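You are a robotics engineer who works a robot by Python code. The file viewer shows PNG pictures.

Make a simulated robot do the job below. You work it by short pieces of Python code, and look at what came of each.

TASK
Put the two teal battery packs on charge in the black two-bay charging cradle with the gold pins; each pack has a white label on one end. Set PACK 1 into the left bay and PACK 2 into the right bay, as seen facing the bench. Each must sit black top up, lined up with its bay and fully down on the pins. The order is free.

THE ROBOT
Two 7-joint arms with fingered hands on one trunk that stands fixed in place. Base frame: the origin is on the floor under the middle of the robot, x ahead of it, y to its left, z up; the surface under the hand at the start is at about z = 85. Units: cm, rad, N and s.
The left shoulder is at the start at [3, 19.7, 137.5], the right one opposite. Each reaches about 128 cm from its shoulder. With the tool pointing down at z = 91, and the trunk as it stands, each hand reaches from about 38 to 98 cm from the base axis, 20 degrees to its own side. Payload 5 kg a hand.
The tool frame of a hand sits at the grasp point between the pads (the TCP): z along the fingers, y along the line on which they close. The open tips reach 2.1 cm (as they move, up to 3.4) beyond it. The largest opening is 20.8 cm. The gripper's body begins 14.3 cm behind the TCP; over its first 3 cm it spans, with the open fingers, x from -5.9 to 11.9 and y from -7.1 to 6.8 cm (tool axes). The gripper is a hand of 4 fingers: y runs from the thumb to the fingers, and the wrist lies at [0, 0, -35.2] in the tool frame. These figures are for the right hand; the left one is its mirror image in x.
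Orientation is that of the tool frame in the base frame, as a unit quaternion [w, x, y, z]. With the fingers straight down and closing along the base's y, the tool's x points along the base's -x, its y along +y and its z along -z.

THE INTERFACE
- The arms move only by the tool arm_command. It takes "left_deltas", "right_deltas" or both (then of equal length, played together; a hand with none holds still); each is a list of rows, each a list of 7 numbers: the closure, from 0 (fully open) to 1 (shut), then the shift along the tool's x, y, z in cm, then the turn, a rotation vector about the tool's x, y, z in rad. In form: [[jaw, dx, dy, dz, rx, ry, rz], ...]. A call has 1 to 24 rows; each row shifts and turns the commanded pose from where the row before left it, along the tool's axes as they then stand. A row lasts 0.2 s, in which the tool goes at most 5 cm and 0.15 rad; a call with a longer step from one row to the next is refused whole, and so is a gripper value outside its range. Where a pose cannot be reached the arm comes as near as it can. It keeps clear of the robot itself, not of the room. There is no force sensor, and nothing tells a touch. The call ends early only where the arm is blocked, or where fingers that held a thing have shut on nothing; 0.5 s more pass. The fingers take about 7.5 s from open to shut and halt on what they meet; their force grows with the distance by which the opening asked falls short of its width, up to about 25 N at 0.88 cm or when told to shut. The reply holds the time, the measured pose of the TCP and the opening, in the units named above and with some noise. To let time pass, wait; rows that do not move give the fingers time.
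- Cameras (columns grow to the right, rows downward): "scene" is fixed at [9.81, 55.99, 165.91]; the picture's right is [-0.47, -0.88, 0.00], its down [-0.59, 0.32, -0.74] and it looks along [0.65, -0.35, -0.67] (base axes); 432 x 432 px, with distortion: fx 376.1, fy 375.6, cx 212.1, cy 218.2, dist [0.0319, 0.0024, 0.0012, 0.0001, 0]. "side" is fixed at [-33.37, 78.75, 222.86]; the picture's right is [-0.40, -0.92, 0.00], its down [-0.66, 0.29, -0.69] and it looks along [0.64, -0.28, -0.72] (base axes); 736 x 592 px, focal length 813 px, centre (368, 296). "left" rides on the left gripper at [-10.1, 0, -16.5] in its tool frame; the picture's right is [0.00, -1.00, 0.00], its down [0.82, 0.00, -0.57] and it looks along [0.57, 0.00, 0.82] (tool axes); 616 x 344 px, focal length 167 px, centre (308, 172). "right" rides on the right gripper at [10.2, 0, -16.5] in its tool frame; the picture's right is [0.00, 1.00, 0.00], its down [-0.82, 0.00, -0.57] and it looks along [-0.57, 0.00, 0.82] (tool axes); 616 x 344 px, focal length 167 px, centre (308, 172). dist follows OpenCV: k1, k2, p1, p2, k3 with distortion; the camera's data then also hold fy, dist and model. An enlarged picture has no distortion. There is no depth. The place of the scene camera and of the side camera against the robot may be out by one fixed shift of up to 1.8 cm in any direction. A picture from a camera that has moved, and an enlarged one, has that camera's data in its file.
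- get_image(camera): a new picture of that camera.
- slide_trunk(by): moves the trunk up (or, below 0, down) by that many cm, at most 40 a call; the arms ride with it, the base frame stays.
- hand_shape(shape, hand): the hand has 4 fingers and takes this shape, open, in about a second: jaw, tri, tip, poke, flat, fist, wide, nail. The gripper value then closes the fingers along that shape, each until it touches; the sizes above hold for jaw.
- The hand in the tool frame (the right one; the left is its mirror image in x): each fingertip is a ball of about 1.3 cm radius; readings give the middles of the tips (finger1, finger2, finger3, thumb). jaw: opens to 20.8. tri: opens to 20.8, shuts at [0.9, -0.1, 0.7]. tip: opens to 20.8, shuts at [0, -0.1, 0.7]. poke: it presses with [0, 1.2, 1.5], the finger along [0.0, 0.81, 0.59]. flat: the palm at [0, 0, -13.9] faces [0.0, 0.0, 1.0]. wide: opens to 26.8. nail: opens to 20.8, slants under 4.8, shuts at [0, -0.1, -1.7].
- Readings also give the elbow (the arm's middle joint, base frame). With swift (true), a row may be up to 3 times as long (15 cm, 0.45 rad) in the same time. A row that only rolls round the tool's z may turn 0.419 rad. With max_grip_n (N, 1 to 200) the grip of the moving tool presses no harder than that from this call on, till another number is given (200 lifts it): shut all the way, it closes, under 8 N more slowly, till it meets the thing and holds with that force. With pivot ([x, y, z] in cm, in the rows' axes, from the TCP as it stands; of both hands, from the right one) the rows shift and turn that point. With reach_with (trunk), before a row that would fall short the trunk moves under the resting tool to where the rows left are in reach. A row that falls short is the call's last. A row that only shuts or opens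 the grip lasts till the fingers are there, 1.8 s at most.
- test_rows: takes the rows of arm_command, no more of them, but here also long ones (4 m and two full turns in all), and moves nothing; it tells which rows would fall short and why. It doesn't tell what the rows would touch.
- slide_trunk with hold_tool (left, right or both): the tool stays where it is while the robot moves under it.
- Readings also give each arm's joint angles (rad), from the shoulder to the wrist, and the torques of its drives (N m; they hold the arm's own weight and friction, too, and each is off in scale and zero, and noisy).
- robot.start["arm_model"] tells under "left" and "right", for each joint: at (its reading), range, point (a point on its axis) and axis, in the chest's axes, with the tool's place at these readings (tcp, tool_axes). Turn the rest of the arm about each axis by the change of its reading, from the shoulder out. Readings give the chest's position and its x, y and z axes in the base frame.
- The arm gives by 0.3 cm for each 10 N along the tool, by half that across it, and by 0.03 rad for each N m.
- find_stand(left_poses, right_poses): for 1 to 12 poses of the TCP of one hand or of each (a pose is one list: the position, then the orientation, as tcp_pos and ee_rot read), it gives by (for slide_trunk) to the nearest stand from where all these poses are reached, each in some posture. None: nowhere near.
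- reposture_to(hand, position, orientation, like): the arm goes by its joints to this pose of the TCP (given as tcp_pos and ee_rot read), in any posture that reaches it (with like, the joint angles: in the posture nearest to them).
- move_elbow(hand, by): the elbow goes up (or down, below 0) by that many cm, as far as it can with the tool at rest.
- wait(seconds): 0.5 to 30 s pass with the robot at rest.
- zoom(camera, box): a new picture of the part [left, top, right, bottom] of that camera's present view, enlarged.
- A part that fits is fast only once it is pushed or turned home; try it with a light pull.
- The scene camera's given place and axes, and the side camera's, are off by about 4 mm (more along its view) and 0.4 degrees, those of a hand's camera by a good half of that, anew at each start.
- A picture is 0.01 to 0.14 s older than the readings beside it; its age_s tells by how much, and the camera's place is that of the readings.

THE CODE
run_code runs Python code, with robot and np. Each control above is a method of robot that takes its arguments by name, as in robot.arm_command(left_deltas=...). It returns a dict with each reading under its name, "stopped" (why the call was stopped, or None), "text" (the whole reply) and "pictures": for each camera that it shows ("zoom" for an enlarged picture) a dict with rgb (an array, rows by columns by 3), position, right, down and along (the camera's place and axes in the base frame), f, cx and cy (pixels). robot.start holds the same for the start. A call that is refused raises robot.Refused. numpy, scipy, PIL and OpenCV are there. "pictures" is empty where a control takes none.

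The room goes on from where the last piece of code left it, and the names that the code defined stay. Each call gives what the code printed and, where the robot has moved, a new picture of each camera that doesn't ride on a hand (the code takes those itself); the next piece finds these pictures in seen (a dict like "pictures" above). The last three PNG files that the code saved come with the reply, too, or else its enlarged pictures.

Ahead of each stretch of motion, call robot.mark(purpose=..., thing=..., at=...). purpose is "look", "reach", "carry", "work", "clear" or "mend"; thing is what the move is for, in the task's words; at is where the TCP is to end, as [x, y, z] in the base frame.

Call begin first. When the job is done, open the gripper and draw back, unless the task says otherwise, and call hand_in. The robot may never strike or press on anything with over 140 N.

Request:
begin()

```text
The code runs in /workdir/runs/start0.
t: 0.0
left_tcp_pos: [63.22, 62.9, 110.44]
left_ee_rot: [-0.001, 0.001, 1.0, -0.001]
left_opening: 20.77
left_shape: jaw
left_fingertips: [[-3.68, 11.68, 0.83], [-0.01, 11.68, 0.82], [3.72, 11.74, 0.8], [0.02, -11.92, 0.64]]
left_joint angles: [0.265, 0.588, -0.442, 1.471, -0.054, 0.918, 0.984]
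left_joint torques: [-12.0, -31.37, 0.84, -14.92, -0.55, -0.24, -0.2]
left_elbow: [31.47, 41.73, 169.53]
right_tcp_pos: [75.35, -2.15, 117.28]
right_ee_rot: [0.0, 0.0, 1.0, -0.001]
right_opening: 20.78
right_shape: jaw
right_fingertips: [[3.69, 11.63, 0.91], [0.03, 11.6, 0.95], [-3.73, 11.57, 0.86], [0.02, -11.89, 0.6]]
right_joint angles: [-0.192, 0.78, 0.157, 1.424, -0.501, 1.107, -0.997]
right_joint torques: [-16.96, -47.02, 6.49, -19.21, 0.26, -0.24, -0.9]
right_elbow: [38.81, -23.2, 169.19]
trunk travel left (down, up): [-22.7, 26.3]
chest position: [0.66, 0.26, 137.28]
chest axes: [[1.0, 0.0, -0.0043], [0.0, 1.0, -0.0019], [0.0043, 0.0019, 1.0]]
at 0 s; pictures: scene, side
```

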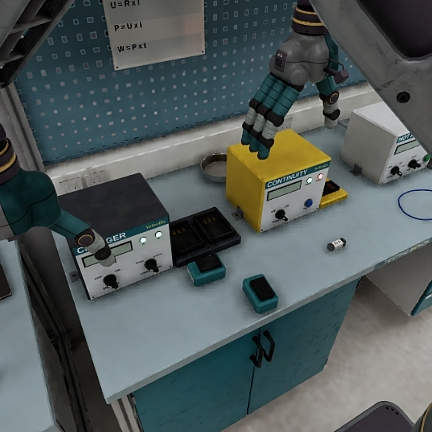

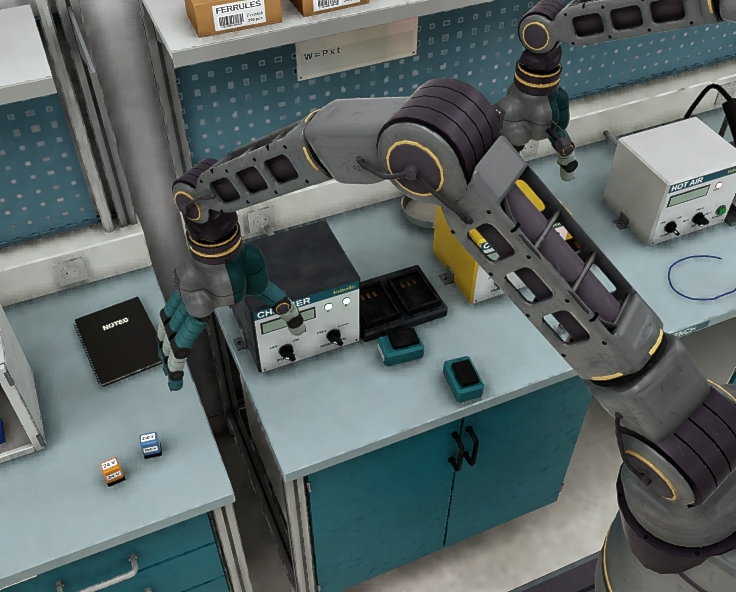

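```python
from PIL import Image
import json
print(robot.start.keys())
print(robot.start['arm_model'])
def save(p,name,scale=1):
    im=Image.fromarray(np.asarray(p['rgb']).astype(np.uint8))
    if scale!=1: im=im.resize((int(im.width*scale),int(im.height*scale)),Image.LANCZOS)
    im.save(name)
z1=robot.zoom(camera='scene',box=[160,195,290,325])
z2=robot.zoom(camera='side',box=[345,255,505,415])
print(z1['text'])
P1=z1['pictures']['zoom'];P2=z2['pictures']['zoom']
print({k:v for k,v in P1.items() if k!='rgb'},P1['rgb'].shape)
print({k:v for k,v in P2.items() if k!='rgb'},P2['rgb'].shape)
save(P1,'a.png');save(P2,'b.png')
```

```text
dict_keys(['stopped', 'text', 't', 'left_tcp_pos', 'left_ee_rot', 'left_opening', 'left_shape', 'left_fingertips', 'left_joint angles', 'left_joint torques', 'left_elbow', 'right_tcp_pos', 'right_ee_rot', 'right_opening', 'right_shape', 'right_fingertips', 'right_joint angles', 'right_joint torques', 'right_elbow', 'trunk travel left (down, up)', 'chest position', 'chest axes', 'pictures', 'arm_model'])
{'left': {'at': [0.26564, 0.5887, -0.4407, 1.47131, -0.05463, 0.91839, 0.98454], 'range': [[-2.25147, 2.25147], [-1.46608, 2.05949], [-2.56563, 2.56563], [0.03491, 2.56563], [-2.86234, 2.86234], [-2.00713, 2.00713], [-3.00197, 3.00197]], 'point': [[2.48, 13.36, -16.51], [2.41, 19.43, 0.22], [10.05, 25.47, 10.76], [30.54, 41.29, 32.43], [41.98, 49.15, 27.38], [62.0, 62.4, 9.34], [62.06, 62.42, 2.34]], 'axis': [[-0.0041, 0.3411, 0.94], [-0.2611, 0.907, -0.3303], [-0.5326, -0.4207, -0.7344], [-0.5796, 0.8136, -0.0458], [-0.6666, -0.4411, 0.6009], [-0.5532, 0.8331, -0.0021], [-0.0077, -0.0026, 1.0]], 'slides': [False, False, False, False, False, False, False], 'tcp': [62.27, 62.49, -25.88], 'tool_axes': [[-1.0, 0.0001, -0.0077], [0.0001, 1.0, 0.0026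], [0.0077, 0.0026, -1.0]]}, 'right': {'at': [-0.19268, 0.78016, 0.15725, 1.42454, -0.50073, 1.10654, -0.99658], 'range': [[-2.25147, 2.25147], [-1.46608, 2.05949], [-2.56563, 2.56563], [0.03491, 2.56563], [-2.86234, 2.86234], [-2.00713, 2.00713], [-3.00197, 3.00197]], 'point': [[2.48, -13.81, -16.56], [2.41, -19.95, 0.15], [12.27, -21.65, 10.43], [38.13, -23.42, 32.06], [51.31, -17.36, 29.25], [73.97, -2.73, 16.05], [74.03, -2.71, 9.05]], 'axis': [[0.0041, 0.3447, -0.9387], [-0.1929, 0.9214, 0.3375], [0.6873, -0.1186, 0.7167], [-0.3002, 0.852, 0.4289], [0.7545, 0.4872, -0.4397], [-0.5435, 0.8394, -0.0026], [0.0089, 0.0027, -1.0]], 'slides': [False, False, False, False, False, False, False], 'tcp': [74.28, -2.64, -19.17], 'tool_axes': [[-1.0, -0.0004, -0.0089], [-0.0004, 1.0, 0.0027], [0.0089, 0.0027, -1.0]]}}
3.33 times; it has an f, cx and cy of its own
{'position': array([  9.81,  55.99, 165.91]), 'right': array([-0.4732, -0.8809,  0.    ]), 'down': array([-0.5896,  0.3167, -0.743 ]), 'along': array([ 0.6546, -0.3516, -0.6693]), 'f': 1251.5, 'cx': 173.1, 'cy': 77.3, 'age_s': 0.096} (432, 432, 3)
{'position': array([-33.37,  78.75, 222.86]), 'right': array([-0.3985, -0.9172,  0.    ]), 'down': array([-0.6603,  0.2869, -0.694 ]), 'along': array([ 0.6365, -0.2766, -0.7199]), 'f': 3009.0, 'cx': 157.1, 'cy': 151.7, 'age_s': 0.109} (592, 736, 3)
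at 0 s; pictures: a.png, b.png
```

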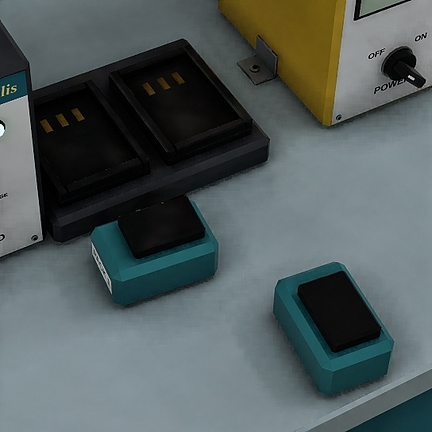

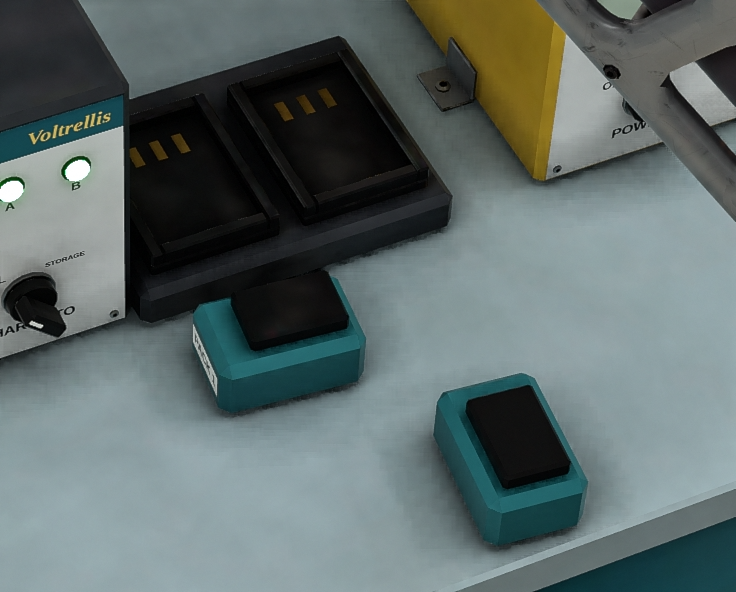

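```python
def gam(p,name,g=0.55,scale=1):
    a=np.asarray(p['rgb']).astype(float)/255
    im=Image.fromarray((a**g*255).astype(np.uint8))
    if scale!=1: im=im.resize((int(im.width*scale),int(im.height*scale)),Image.LANCZOS)
    im.save(name)
L0=robot.get_image(camera='left')['pictures']['left']
R0=robot.get_image(camera='right')['pictures']['right']
save(L0,'a.png',2);save(R0,'b.png',2)
z3=robot.zoom(camera='side',box=[370,325,432,375])['pictures']['zoom']
save(z3,'c.png')
```

```text
at 0 s; pictures: a.png, b.png, c.png
```

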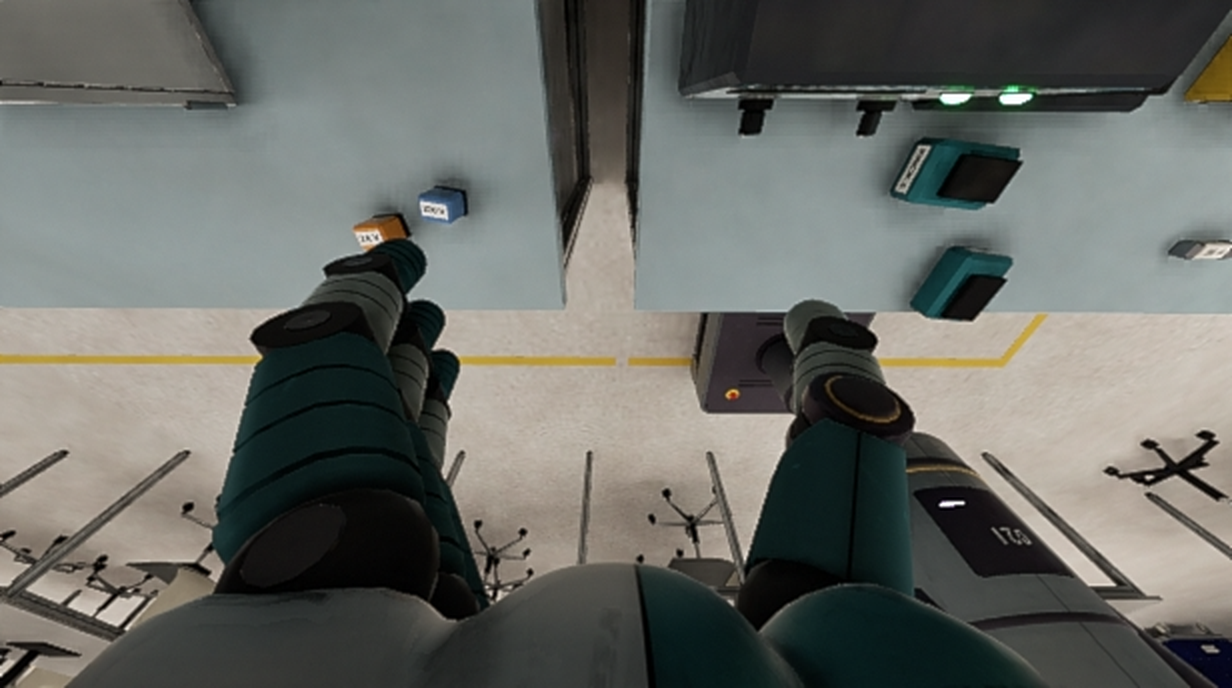

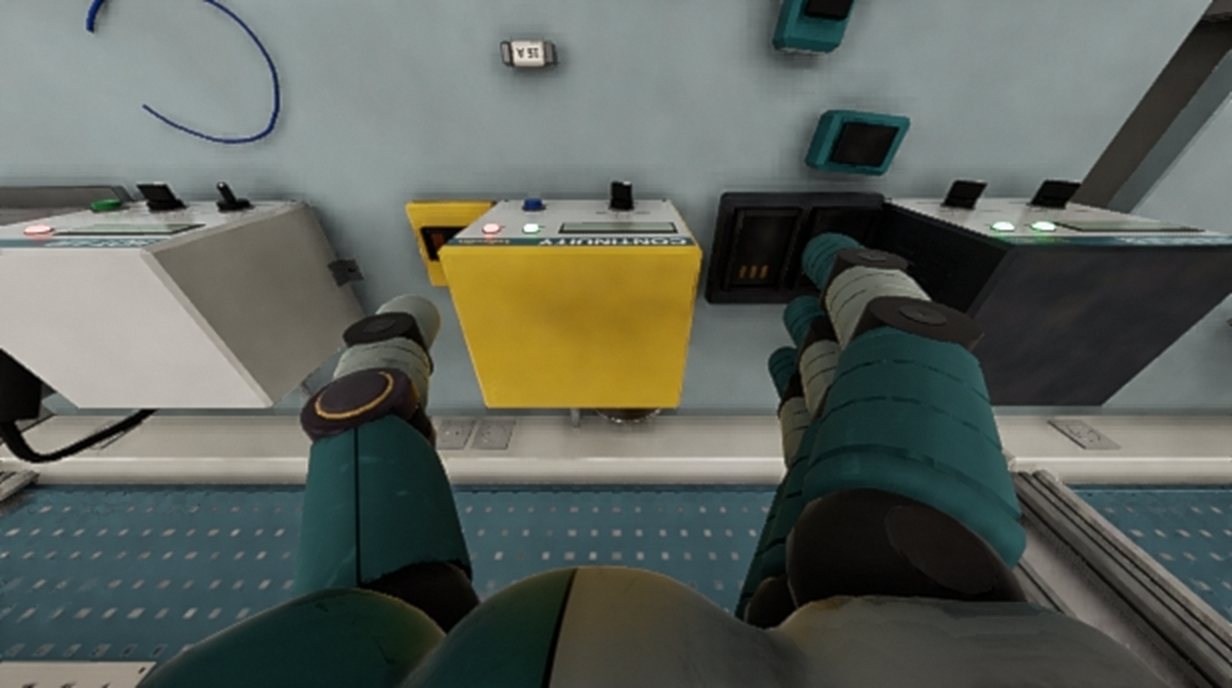

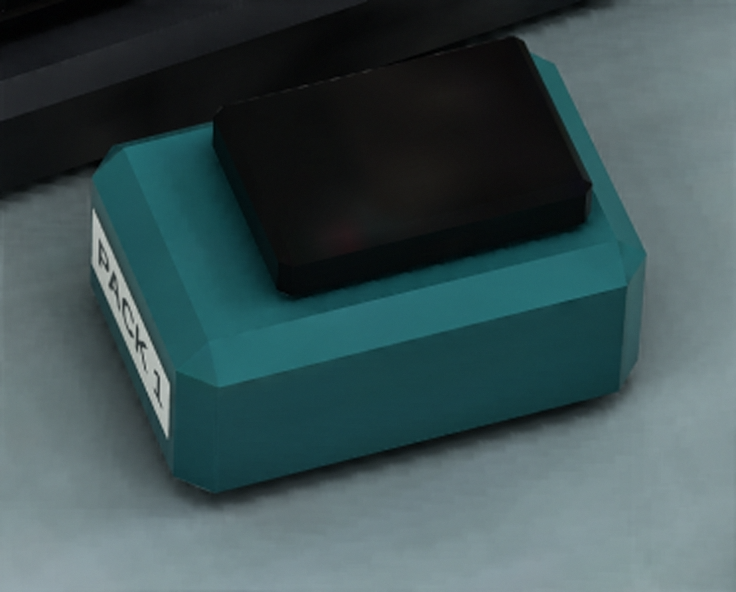

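```python
z4=robot.zoom(camera='side',box=[432,348,498,408])['pictures']['zoom']
z5=robot.zoom(camera='right',box=[340,0,480,100])['pictures']['zoom']
z6=robot.zoom(camera='side',box=[350,258,456,344])['pictures']['zoom']
gam(z4,'a.png',0.7);gam(z5,'b.png',0.7,2);gam(z6,'c.png',0.45,1.5)
for p in (z3,z4,z5,z6): print({k:v for k,v in p.items() if k!='rgb'},p['rgb'].shape)
```

```text
{'position': array([-33.37,  78.75, 222.86]), 'right': array([-0.3985, -0.9172,  0.    ]), 'down': array([-0.6603,  0.2869, -0.694 ]), 'along': array([ 0.6365, -0.2766, -0.7199]), 'f': 9628.9, 'cx': -22.7, 'cy': -343.4, 'age_s': 0.109} (592, 736, 3)
{'position': array([-33.37,  78.75, 222.86]), 'right': array([-0.3985, -0.9172,  0.    ]), 'down': array([-0.6603,  0.2869, -0.694 ]), 'along': array([ 0.6365, -0.2766, -0.7199]), 'f': 8024.1, 'cx': -589.1, 'cy': -513.1, 'age_s': 0.109} (592, 736, 3)
{'position': array([ 65.19,  -1.97, 133.67]), 'right': array([4.e-03, 1.e+00, 1.e-04]), 'down': array([ 0.82  , -0.0033,  0.5724]), 'along': array([ 0.5724, -0.0021, -0.82  ]), 'f': 575.1, 'cx': -42.9, 'cy': 591.7, 'age_s': 0.025} (344, 616, 3)
{'position': array([-33.37,  78.75, 222.86]), 'right': array([-0.3985, -0.9172,  0.    ]), 'down': array([-0.6603,  0.2869, -0.694 ]), 'along': array([ 0.6365, -0.2766, -0.7199]), 'f': 5598.2, 'cx': 127.1, 'cy': 261.6, 'age_s': 0.109} (592, 736, 3)
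at 0 s; pictures: a.png, b.png, c.png
```

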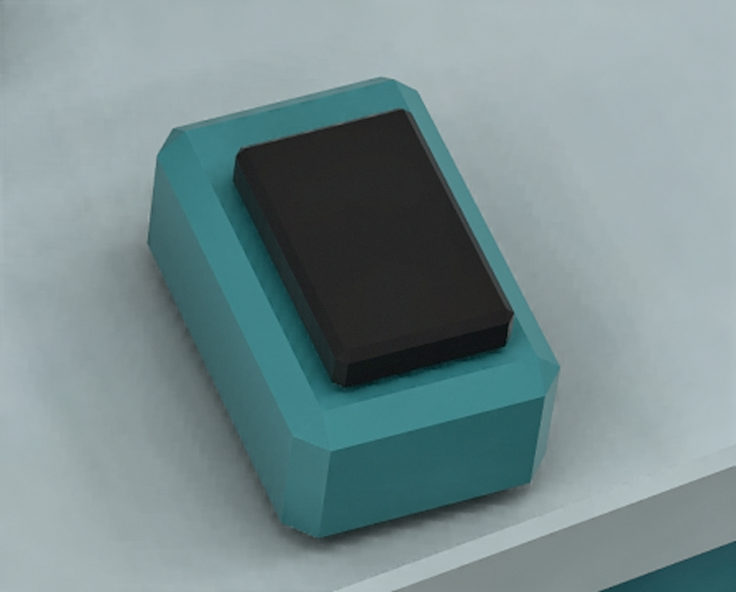

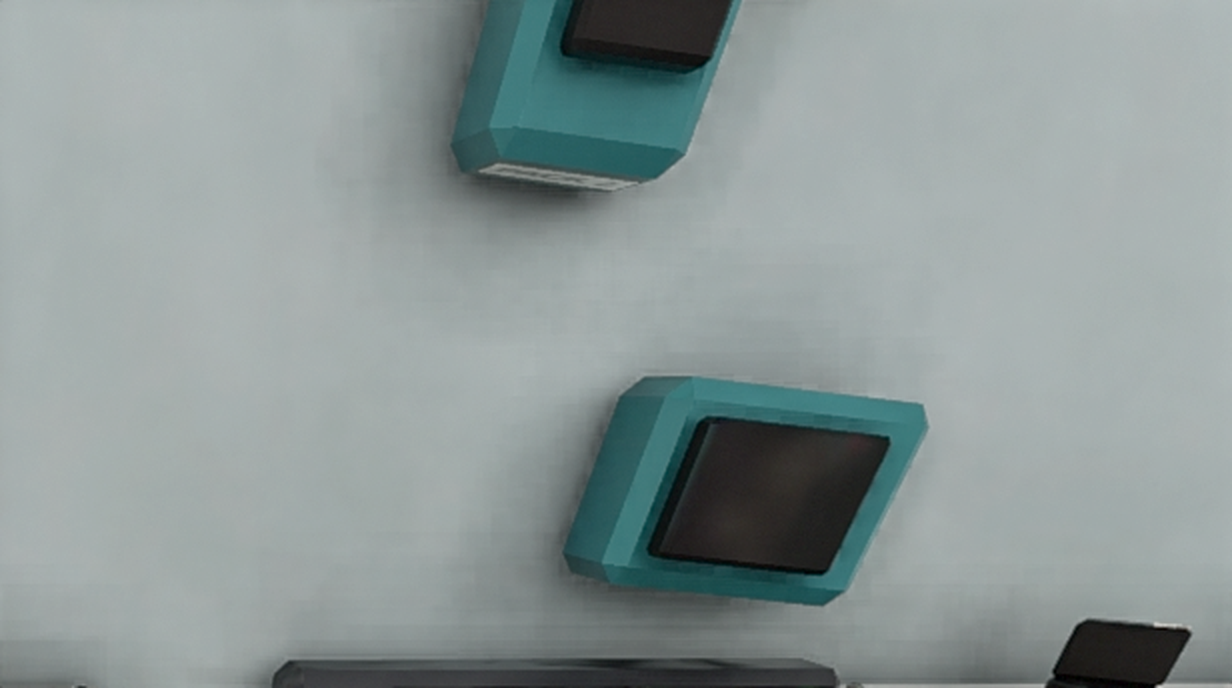

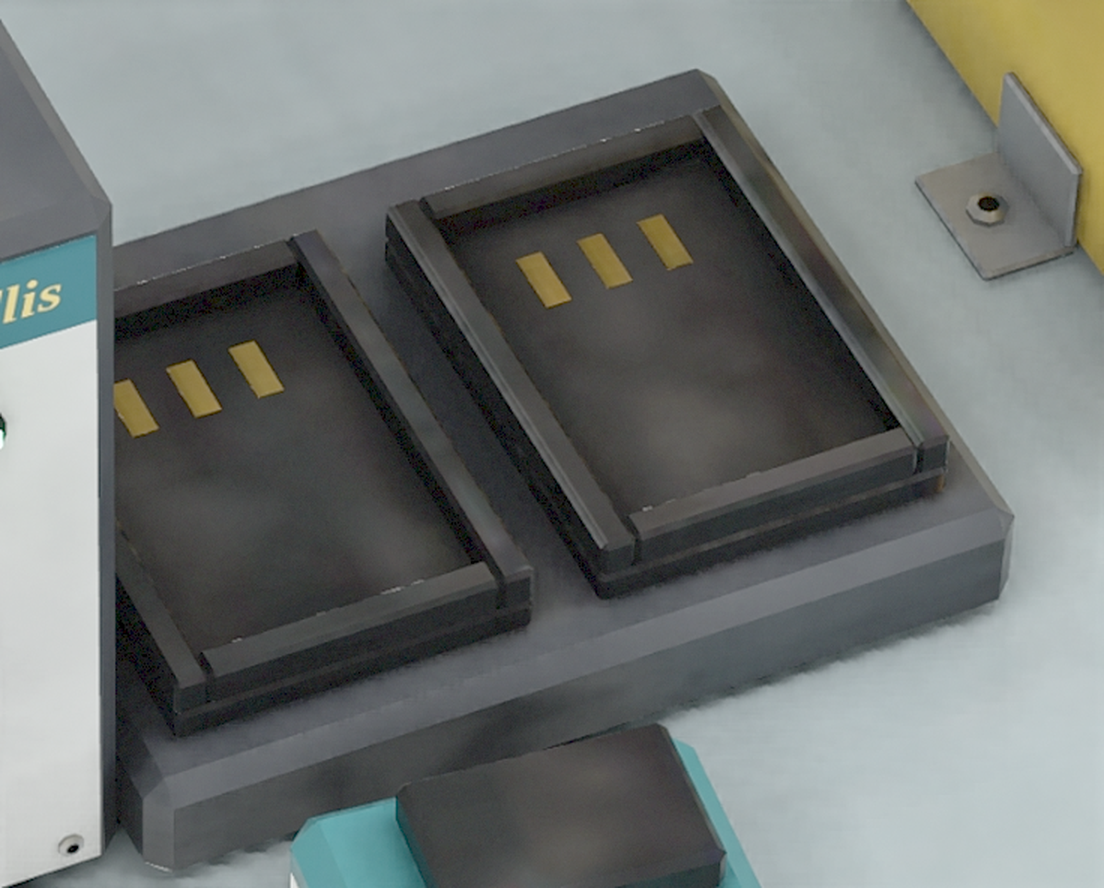

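```python
z7=robot.zoom(camera='right',box=[345,90,455,156])['pictures']['zoom']
z8=robot.zoom(camera='left',box=[425,55,590,165])['pictures']['zoom']
z9=robot.zoom(camera='scene',box=[165,198,247,280])['pictures']['zoom']
gam(z7,'a.png',0.45,2);gam(z8,'b.png',0.6,2);gam(z9,'c.png',0.45,2)
for p in (z7,z8,z9): print({k:v for k,v in p.items() if k!='rgb'},p['rgb'].shape)
```

```text
{'position': array([ 65.19,  -1.97, 133.67]), 'right': array([4.e-03, 1.e+00, 1.e-04]), 'down': array([ 0.82  , -0.0033,  0.5724]), 'along': array([ 0.5724, -0.0021, -0.82  ]), 'f': 871.4, 'cx': -171.5, 'cy': 427.4, 'age_s': 0.025} (344, 616, 3)
{'position': array([ 73.35,  63.08, 126.93]), 'right': array([ 5.2e-03, -1.0e+00,  7.0e-04]), 'down': array([-0.8199, -0.0038,  0.5726]), 'along': array([-0.5726, -0.0036, -0.8199]), 'f': 522.9, 'cx': -315.9, 'cy': 365.9, 'age_s': 0.032} (344, 616, 3)
{'position': array([  9.81,  55.99, 165.91]), 'right': array([-0.4732, -0.8809,  0.    ]), 'down': array([-0.5896,  0.3167, -0.743 ]), 'along': array([ 0.6546, -0.3516, -0.6693]), 'f': 1980.9, 'cx': 248.1, 'cy': 106.5, 'age_s': 0.096} (432, 432, 3)
at 0 s; pictures: a.png, b.png, c.png
```

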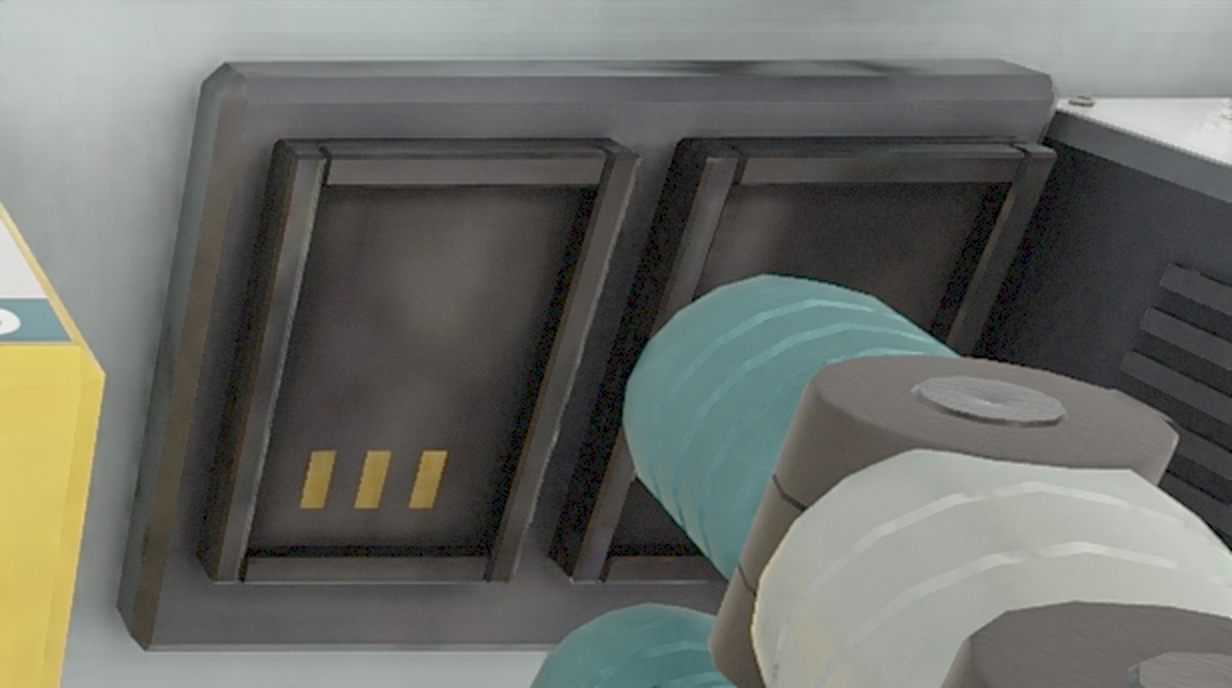

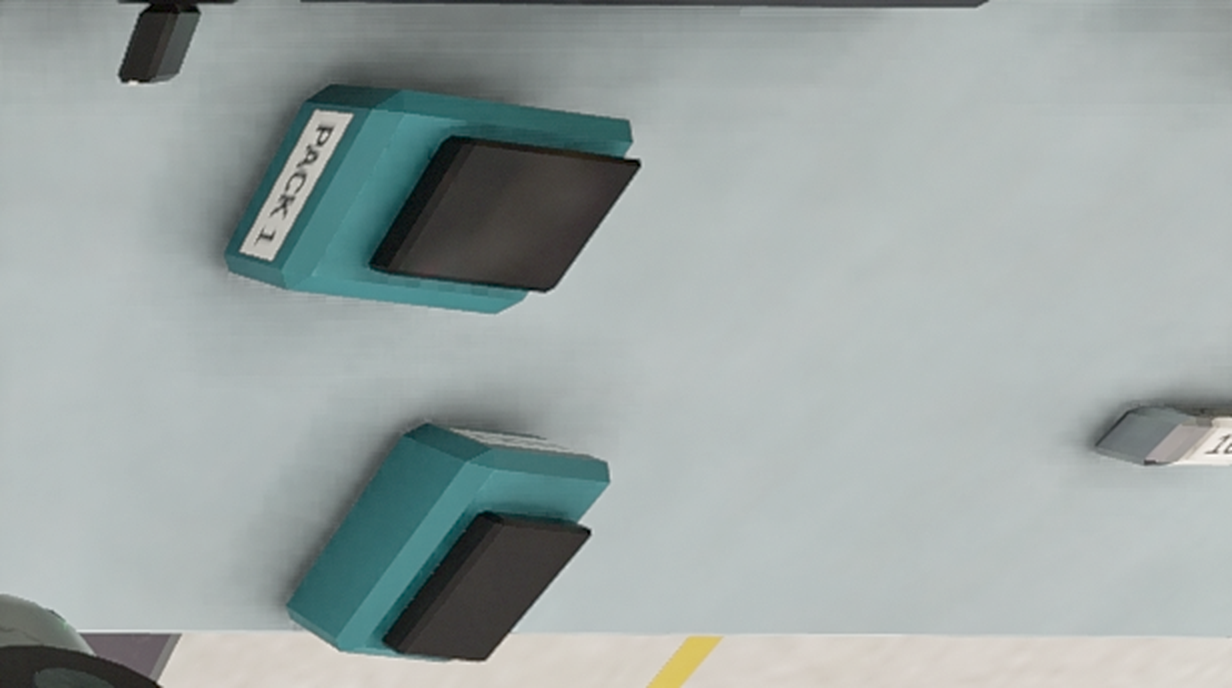

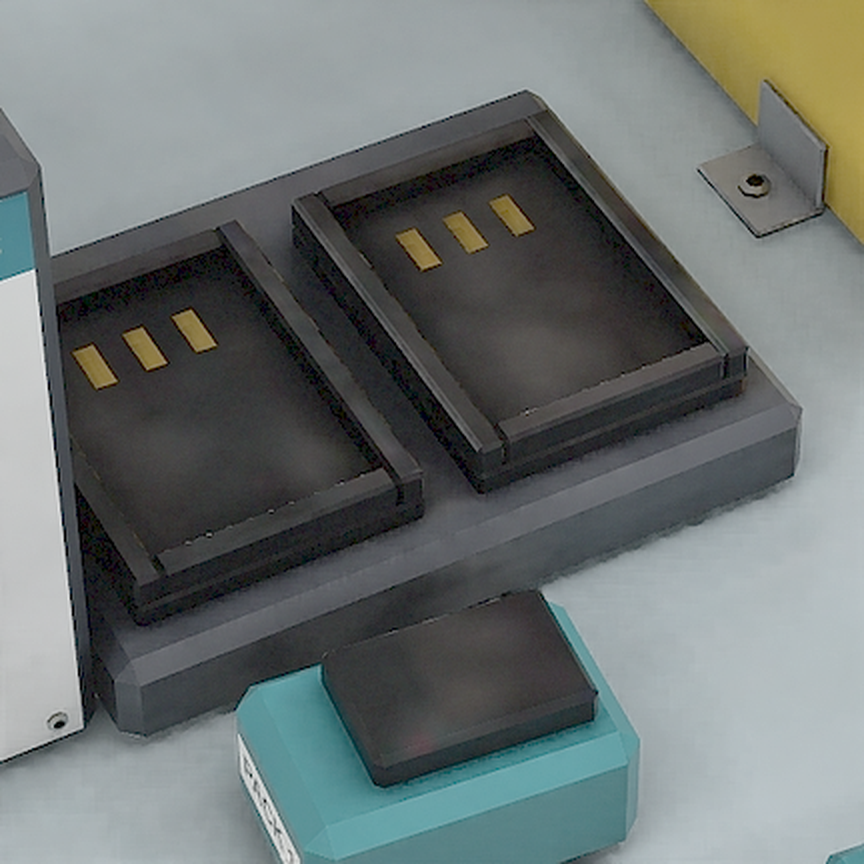

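```python
from scipy.spatial.transform import Rotation as Rot
from scipy.optimize import least_squares
def ray(p,u,v,s=1):
    u=u/s;v=v/s
    d=np.array(p['along'])+np.array(p['right'])*(u-p['cx'])/p['f']+np.array(p['down'])*(v-p['cy'])/p['f']
    return np.array(p['position'],float),d/np.linalg.norm(d)
def tri(rs):
    A=np.zeros((3,3));b=np.zeros(3)
    for o,d in rs:
        M=np.eye(3)-np.outer(d,d);A+=M;b+=M@o
    X=np.linalg.solve(A,b)
    return X,[round(float(np.linalg.norm(np.cross(X-o,d))),2) for o,d in rs]
def onz(r,z):
    o,d=r;return o+d*(z-o[2])/d[2]
def proj(p,X,s=1):
    X=np.atleast_2d(X)-np.array(p['position'])
    w=X@np.array(p['along'])
    return np.stack([p['cx']+p['f']*(X@np.array(p['right']))/w,p['cy']+p['f']*(X@np.array(p['down']))/w],-1)*s
np.set_printoptions(precision=2,suppress=True)
obs={
'pinA':[(z6,543,280,1.5),(z9,418,249,2),(z7,428,479,2)],
'pinB':[(z6,605,260,1.5),(z9,465,232,2),(z7,373,479,2)],
'pinC':[(z6,665,241,1.5),(z9,511,215,2),(z7,318,479,2)],
't1':[(z3,283,262,1),(z9,377,760,2),(z8,384,266,2),(z5,889,438,2)],
't2':[(z3,590,183,1),(z9,596,690,2),(z8,549,290,2),(z5,710,420,2)],
't3':[(z3,520,38,1),(z9,538,591,2),(z8,639,161,2),(z5,660,553,2)],
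't4':[(z3,218,107,1),(z9,326,654,2),(z8,468,140,2),(z5,828,571,2)],
}
for k,o in obs.items():
    rs=[ray(*a) for a in o]
    print(k,*tri(rs), tri(rs[2:]) if len(rs)==4 else '',tri(rs[:2]))
```

```text
pinA [84.03 18.79 89.71] [0.4, 0.14, 0.33]  (array([86.24, 17.8 , 87.54]), [0.24, 0.24])
pinB [83.99 17.29 89.76] [0.4, 0.12, 0.32]  (array([85.8 , 16.47, 88.03]), [0.24, 0.24])
pinC [83.97 15.81 89.79] [0.4, 0.13, 0.33]  (array([85.07, 15.35, 88.83]), [0.24, 0.24])
t1 [66.88 29.02 90.49] [0.56, 0.52, 0.92, 0.23] (array([66.59, 29.35, 89.72]), [0.25, 0.25]) (array([93.2 , 16.13, 56.62]), [0.17, 0.17])
t2 [66.29 23.16 90.54] [0.59, 0.49, 0.98, 0.22] (array([65.98, 23.42, 89.75]), [0.35, 0.35]) (array([ 49.77,  32.56, 113.08]), [0.13, 0.13])
t3 [69.98 22.83 90.54] [0.58, 0.47, 0.92, 0.12] (array([69.75, 23.13, 89.82]), [0.3, 0.3]) (array([65.59, 25.15, 96.68]), [0.27, 0.27])
t4 [70.54 28.62 90.64] [0.6, 0.49, 0.92, 0.18] (array([70.3 , 28.95, 89.93]), [0.29, 0.29]) (array([95.38, 16.89, 60.27]), [0.03, 0.03])
at 0 s; pictures: none, as the robot has not moved
```

```python
z10=robot.zoom(camera='scene',box=[50,160,200,310])['pictures']['zoom']
z11=robot.zoom(camera='right',box=[410,70,616,215])['pictures']['zoom']
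z12=robot.zoom(camera='left',box=[320,0,616,165])['pictures']['zoom']
gam(z10,'a.png',0.6,2);gam(z11,'b.png',0.6,2);gam(z12,'c.png',0.6,2)
```

```text
at 0 s; pictures: a.png, b.png, c.png
```

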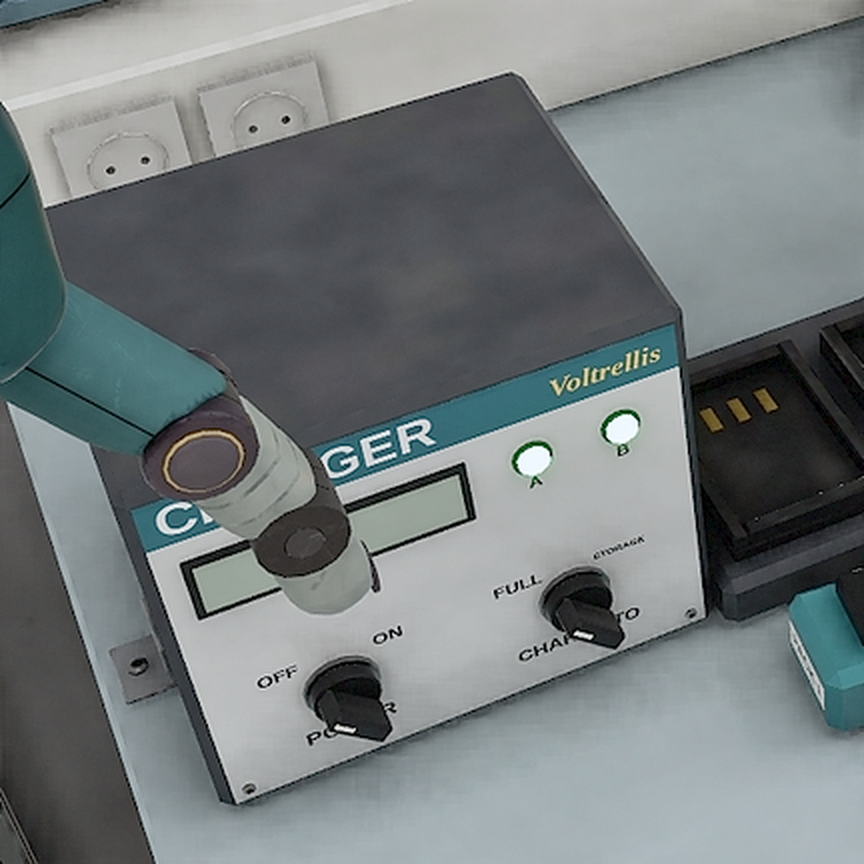

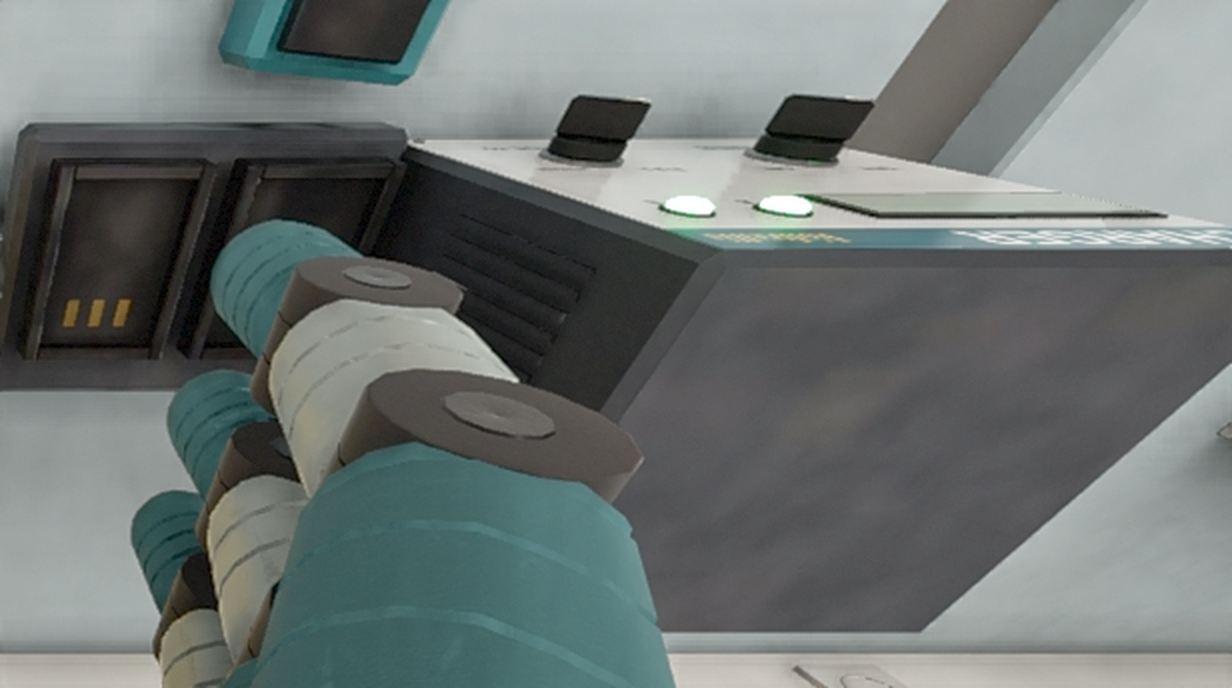

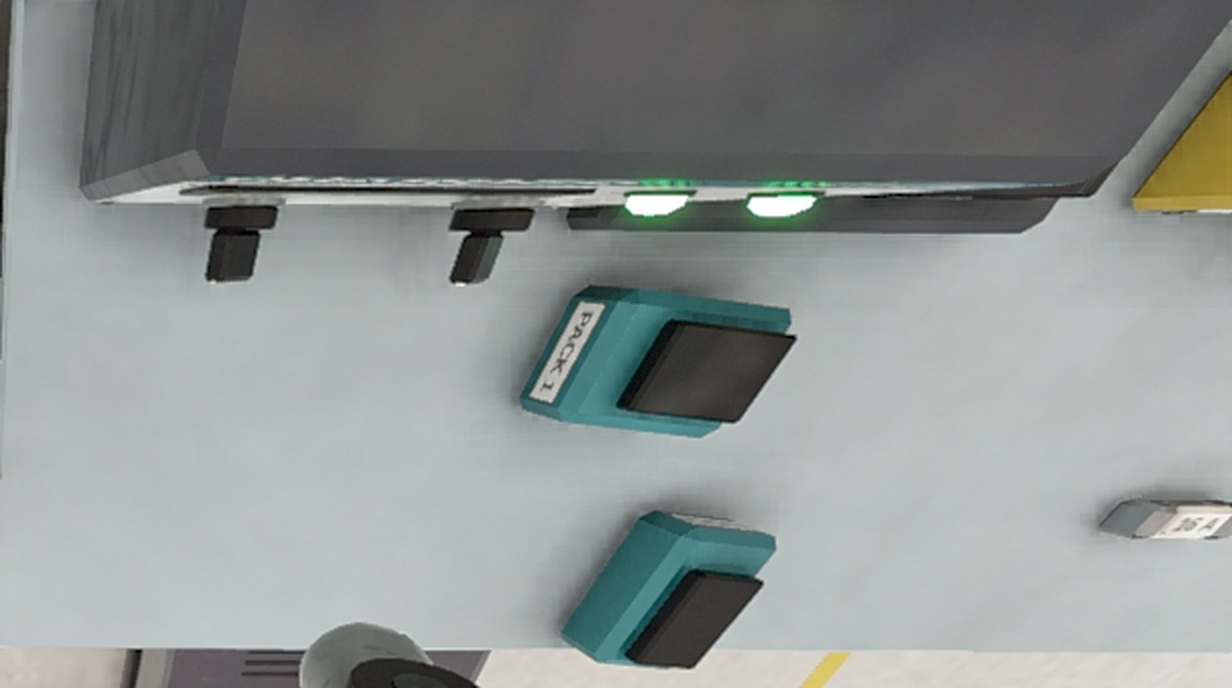

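```python
z13=robot.zoom(camera='scene',box=[210,115,360,265])['pictures']['zoom']
z14=robot.zoom(camera='right',box=[190,10,400,215])['pictures']['zoom']
z15=robot.zoom(camera='side',box=[140,215,370,400])['pictures']['zoom']
gam(z13,'a.png',0.7,2);gam(z14,'b.png',0.8,2);gam(z15,'c.png',0.7,1.5)
```

```text
at 0 s; pictures: a.png, b.png, c.png
```

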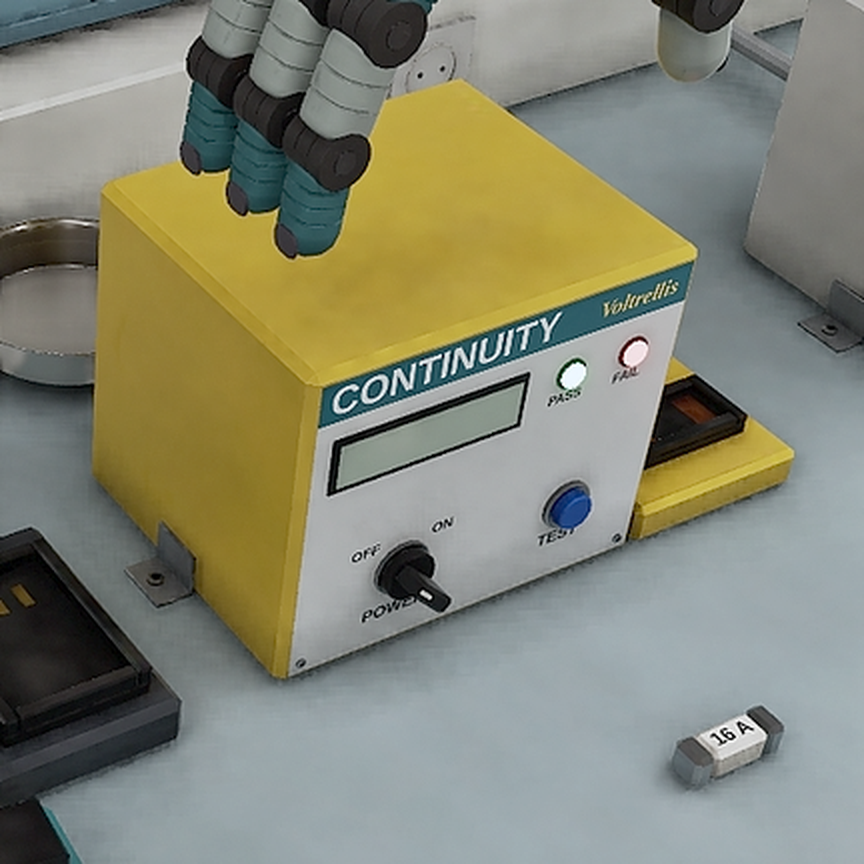

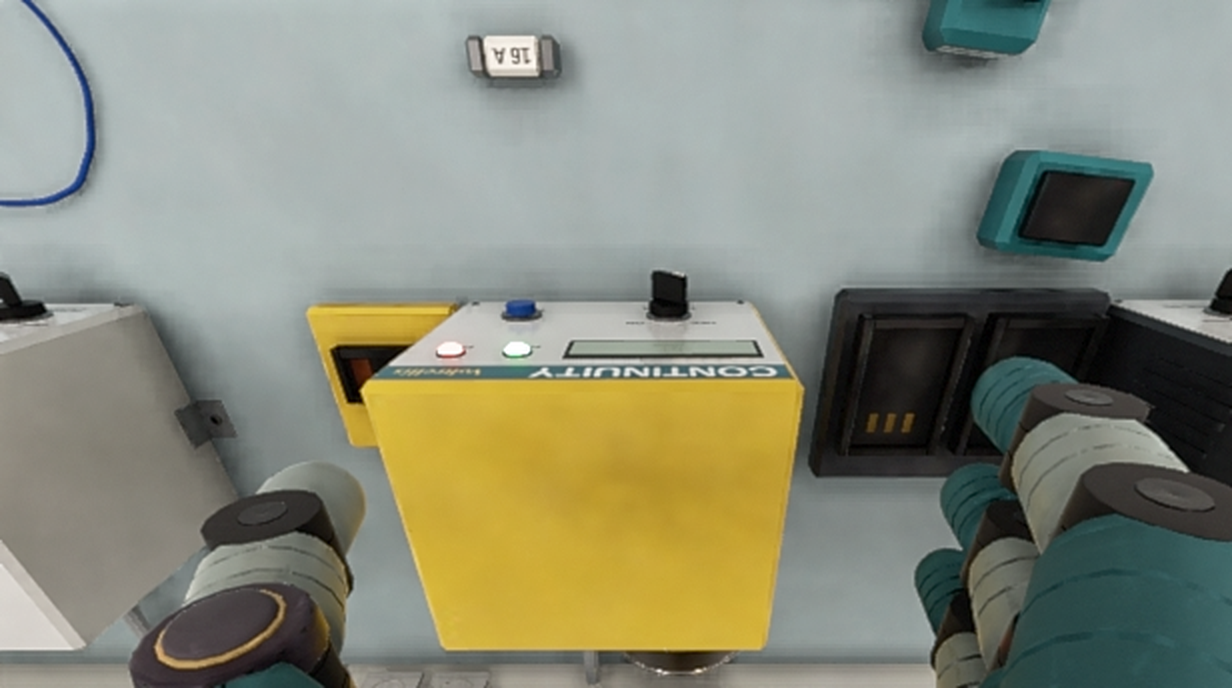

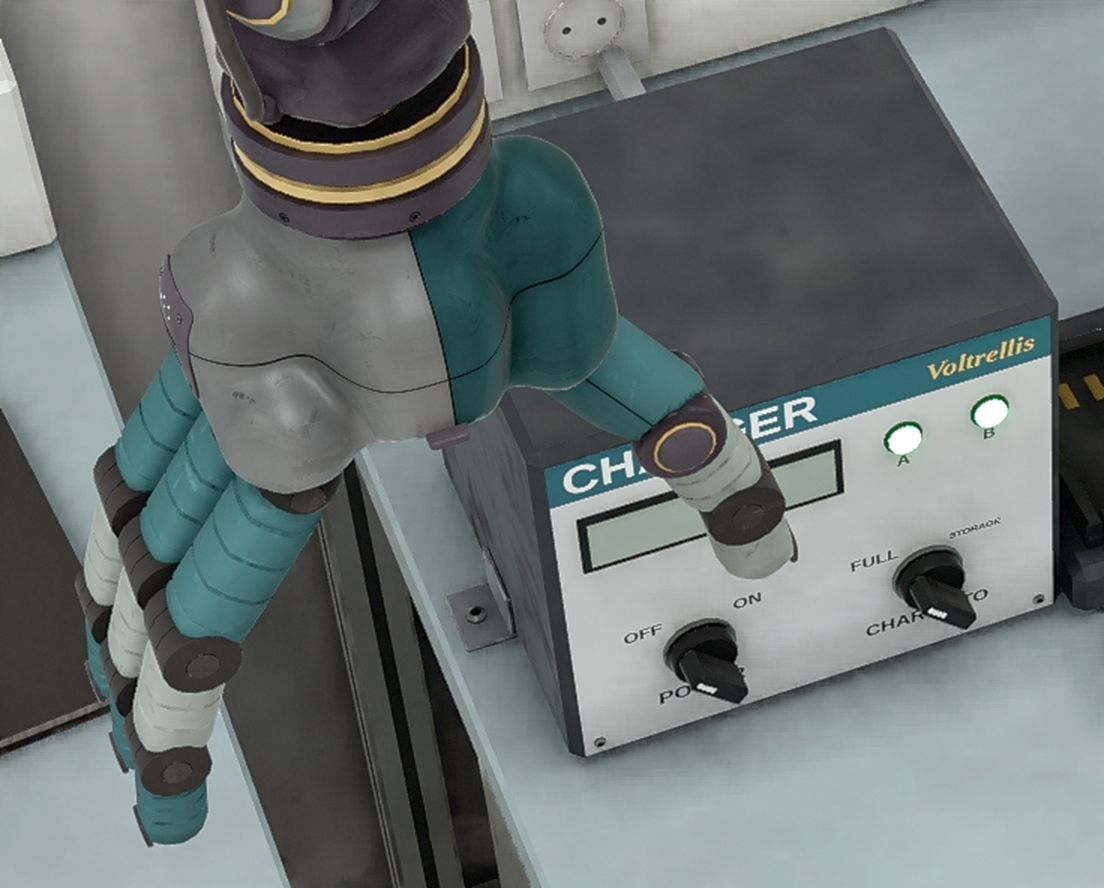

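```python
obs.update({
'ledA':[(z10,531,461,2),(z15,903,439,1.5),(z11,786,205,2),(z12,657,203,2)],
'ledB':[(z10,620,429,2),(z15,990,412,1.5),(z11,689,205,2),(z12,781,204,2)],
'scr':[(z7,1081,101,2),(z9,57,721,2),(z6,71,846,1.5)],
'bandTR':[(z11,722,249,2),(z6,96,236,1.5),(z9,28,190,2)],
'kn1':[(z10,583,636,2),(z15,936,614,1.5),(z12,462,284,2)],
'kn2':[(z10,344,730,2),(z15,706,690,1.5),(z12,215,281,2)],
'pass':[(z13,572,376,2),(z14,517,349,2)],
'fail':[(z13,634,354,2),(z14,451,349,2)],
'yscr':[(z13,300,663,2),(z14,740,301,2),(P2,557,169,1)],
'yband':[(z13,322,388,2),(z14,794,378,2)],
'fuse':[(z13,731,732,2),(z14,511,55,2),(z12,1203,521,2)],
'u1':[(z4,243,150,1),(z8,499,515,2),(z5,708,55,2)],
'u2':[(z4,404,111,1),(z8,590,531,2),(z5,572,40,2)],
'u3':[(z4,508,311,1),(z8,485,659,2)],
'u4':[(z4,343,352,1),(z8,401,648,2)],
})
def camid(p):
    x=p['position']
    if abs(x[0]-9.81)<.01: return 'scene'
    if abs(x[0]+33.37)<.01: return 'side'
    return 'left' if x[1]>40 else 'right'
names=list(obs);cams=['scene','side','left','right']
def corr(p,c,sh=np.zeros(3)):
    # c: 6-vector in the camera's own axes
    M=np.stack([p['right'],p['down'],p['along']],1)
    M2=M@Rot.from_rotvec(c[3:]).as_matrix()
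    q=dict(p);q['position']=np.array(p['position'])+M@c[:3]+sh
    q['right'],q['down'],q['along']=M2.T
    return q
def unpack(x):
    C={c:x[6*i:6*i+6] for i,c in enumerate(cams)};sh=x[24:27];X=x[27:].reshape(-1,3)
    return C,sh,dict(zip(names,X))
def cc(p,C,sh,cid=None):
    cid=cid or p.get('cid') or camid(p)
    return corr(p,C[cid],sh if cid in('scene','side') else np.zeros(3))
def res(x):
    C,sh,X=unpack(x);r=[]
    for k in names:
        for p,u,v,s in obs[k]:
            o,d=ray(cc(p,C,sh),u,v,s)
            r+=list(np.cross(X[k]-o,d)/(0.12 if k[:3] in('led','pas','fai') else 0.06))
    for c in cams:
        k=1 if c in('scene','side') else .6
        r+=list(C[c][:3]/(0.3*k))+list(C[c][3:]/(0.005*k))
    r+=list(sh/0.8)
    zs=[X[k][2] for k in('t1','t2','t3','t4','u1','u2','u3','u4')]
    r+=list((np.array(zs)-np.mean(zs))/0.03)
    r+=[(X['kn1'][2]-X['kn2'][2])/.1,(X['ledA'][2]-X['ledB'][2])/.05,(X['scr'][2]-X['yscr'][2])/.1,(X['pinA'][2]-X['pinC'][2])/.02]
    return np.array(r)
x0=np.concatenate([np.zeros(27)]+[tri([ray(*a) for a in obs[k]])[0] for k in names])
sol=least_squares(res,x0,loss='soft_l1')
C,sh,X=unpack(sol.x)
print(sol.cost,sh)
for c in cams: print(c,C[c][:3],np.degrees(C[c][3:]))
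for k in names: print(k,X[k],tri([ray(cc(a[0],C,sh),*a[1:]) for a in obs[k]])[1])
```

```text
23.343043090550474 [-0.08  0.09 -0.95]
scene [-0.17 -0.    0.22] [-0.15 -0.05  0.05]
side [ 0.14  0.1  -0.15] [-0.11  0.02 -0.06]
left [ 0.08 -0.08 -0.25] [ 0.05  0.07 -0.01]
right [ 0.07 -0.23 -0.05] [ 0.05  0.03 -0.06]
pinA [83.81 19.11 88.64] [0.02, 0.01, 0.01]
pinB [83.81 17.6  88.65] [0.02, 0.01, 0.01]
pinC [83.82 16.1  88.64] [0.02, 0.01, 0.0]
t1 [66.58 29.16 89.98] [0.0, 0.09, 0.08, 0.07]
t2 [66.02 23.32 89.99] [0.04, 0.06, 0.11, 0.07]
t3 [69.71 22.99 89.98] [0.03, 0.03, 0.02, 0.04]
t4 [70.29 28.76 90.01] [0.03, 0.06, 0.05, 0.03]
ledA [74.47 40.64 99.67] [0.1, 0.05, 0.07, 0.11]
ledB [74.47 36.62 99.66] [0.09, 0.05, 0.07, 0.09]
scr [74.71 34.42 86.08] [0.01, 0.01, 0.02]
bandTR [ 74.79  33.65 104.17] [0.05, 0.05, 0.02]
kn1 [71.77 40.45 90.99] [0.06, 0.06, 0.1]
kn2 [71.79 51.24 90.93] [0.02, 0.01, 0.01]
pass [ 74.53 -10.4   99.59] [0.01, 0.01]
fail [ 74.49 -14.32  99.64] [0.02, 0.02]
yscr [74.7   4.48 86.09] [0.06, 0.06, 0.01]
yband [ 74.76   5.17 104.22] [0.02, 0.02]
fuse [ 59.87 -11.32  86.77] [0.06, 0.03, 0.06]
u1 [57.75 19.87 89.98] [0.07, 0.12, 0.11]
u2 [57.32 16.15 89.98] [0.04, 0.05, 0.05]
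u3 [51.67 16.76 90.  ] [0.01, 0.01]
u4 [52.12 20.43 89.99] [0.01, 0.01]
at 0 s; pictures: none, as the robot has not moved
```

```python
def T(*a): return tri([ray(cc(b[0],C,sh),*b[1:]) for b in a])
def Z(b,z): return onz(ray(cc(b[0],C,sh),*b[1:]),z)
print('R outer',T((z6,603,549,1.5),(z7,638,153,2)),T((z6,948,438,1.5),(z7,296,153,2)),T((z6,389,208,1.5),(z7,510,582,2)),T((z6,719,107,1.5),(z7,216,582,2)),sep='\n')
print('L outer',T((z6,533,568,1.5),(z7,708,156,2)),T((z6,178,688,1.5),(z7,1056,151,2)),T((z6,317,231,1.5),(z7,575,582,2)),sep='\n')
for uv in[(324,184),(601,184),(246,557),(490,557),(733,183),(1012,181),(609,557)]: print(Z((z7,*uv,2),89.4))
print('cradle', Z((z6,172,870,1.5),85.2),Z((z6,999,598,1.5),85.2))
print('chg top',Z((z11,722,266,2),105),Z((z11,700,262,2),104.2),Z((z11,920,631,2),105),Z((z15,888,29,1.5),105),Z((z6,111,207,1.5),104.2))
print('yel',Z((z14,803,388,2),104.2),Z((z14,765,650,2),105),Z((z14,364,388,2),104.2))
print('pack1')
for uv in [(220,386),(626,285),(646,254),(176,372),(92,180)]: print(Z((z3,*uv,1),88.3))
for uv in [(217,492),(620,393),(637,365),(174,476),(91,287)]: print(Z((z3,*uv,1),85.6))
print(T((z3,220,386,1),(z8,288,289,2)),T((z3,176,372,1),(z8,283,276,2)),T((z3,626,285,1),(z8,497,313,2),(z5,692,378,2)),T((z3,620,393,1),(z5,645,378,2)),T((z3,217,492,1),(z8,229,271,2)),sep='\n')
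```

```text
R outer
(array([75.19, 21.73, 89.43]), [0.02, 0.02])
(array([75.14, 13.46, 89.5 ]), [0.01, 0.01])
(array([86.46, 21.71, 89.52]), [0.04, 0.04])
(array([86.43, 13.54, 89.54]), [0.04, 0.04])
L outer
(array([75.23, 23.39, 89.52]), [0.0, 0.0])
(array([75.14, 31.73, 89.48]), [0.01, 0.01])
(array([86.44, 23.5 , 89.54]), [0.05, 0.05])
[75.88 14.32 89.4 ]
[75.9  21.07 89.4 ]
[85.78 14.31 89.4 ]
[85.8  21.04 89.4 ]
[75.89 24.27 89.4 ]
[75.86 31.05 89.4 ]
[85.8  24.32 89.4 ]
cradle [73.9 32.4 85.2] [73.89 12.53 85.2 ]
chg top [ 75.19  33.12 105.  ] [ 75.32  33.17 104.2 ] [ 94.07  55.94 105.  ] [ 93.9   33.56 105.  ] [ 75.32  33.09 104.2 ]
yel [ 75.32   5.74 104.2 ] [ 94.18   5.56 105.  ] [ 75.26 -17.73 104.2 ]
pack1
[65.64 30.81 88.3 ]
[64.87 23.08 88.3 ]
[65.39 22.42 88.3 ]
[66.25 31.4  88.3 ]
[71.   30.94 88.3 ]
[65.41 30.92 85.6 ]
[64.59 23.19 85.6 ]
[65.06 22.61 85.6 ]
[66.06 31.48 85.6 ]
[70.75 31.05 85.6 ]
(array([65.57, 30.84, 88.41]), [0.01, 0.01])
(array([66.03, 31.48, 88.65]), [0.05, 0.05])
(array([64.86, 23.1 , 88.42]), [0.06, 0.05, 0.08])
(array([64.86, 23.13, 85.35]), [0.09, 0.09])
(array([65.56, 30.84, 85.39]), [0.0, 0.0])
at 0 s; pictures: none, as the robot has not moved
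```

```python
z16=robot.zoom(camera='left',box=[70,105,290,340])['pictures']['zoom']
z17=robot.zoom(camera='scene',box=[225,10,385,170])['pictures']['zoom']
z18=robot.zoom(camera='right',box=[330,105,550,340])['pictures']['zoom']
gam(z16,'a.png',0.5,2);gam(z17,'b.png',0.6,2.5);gam(z18,'c.png',0.5,2)
```

```text
at 0 s; pictures: a.png, b.png, c.png
```

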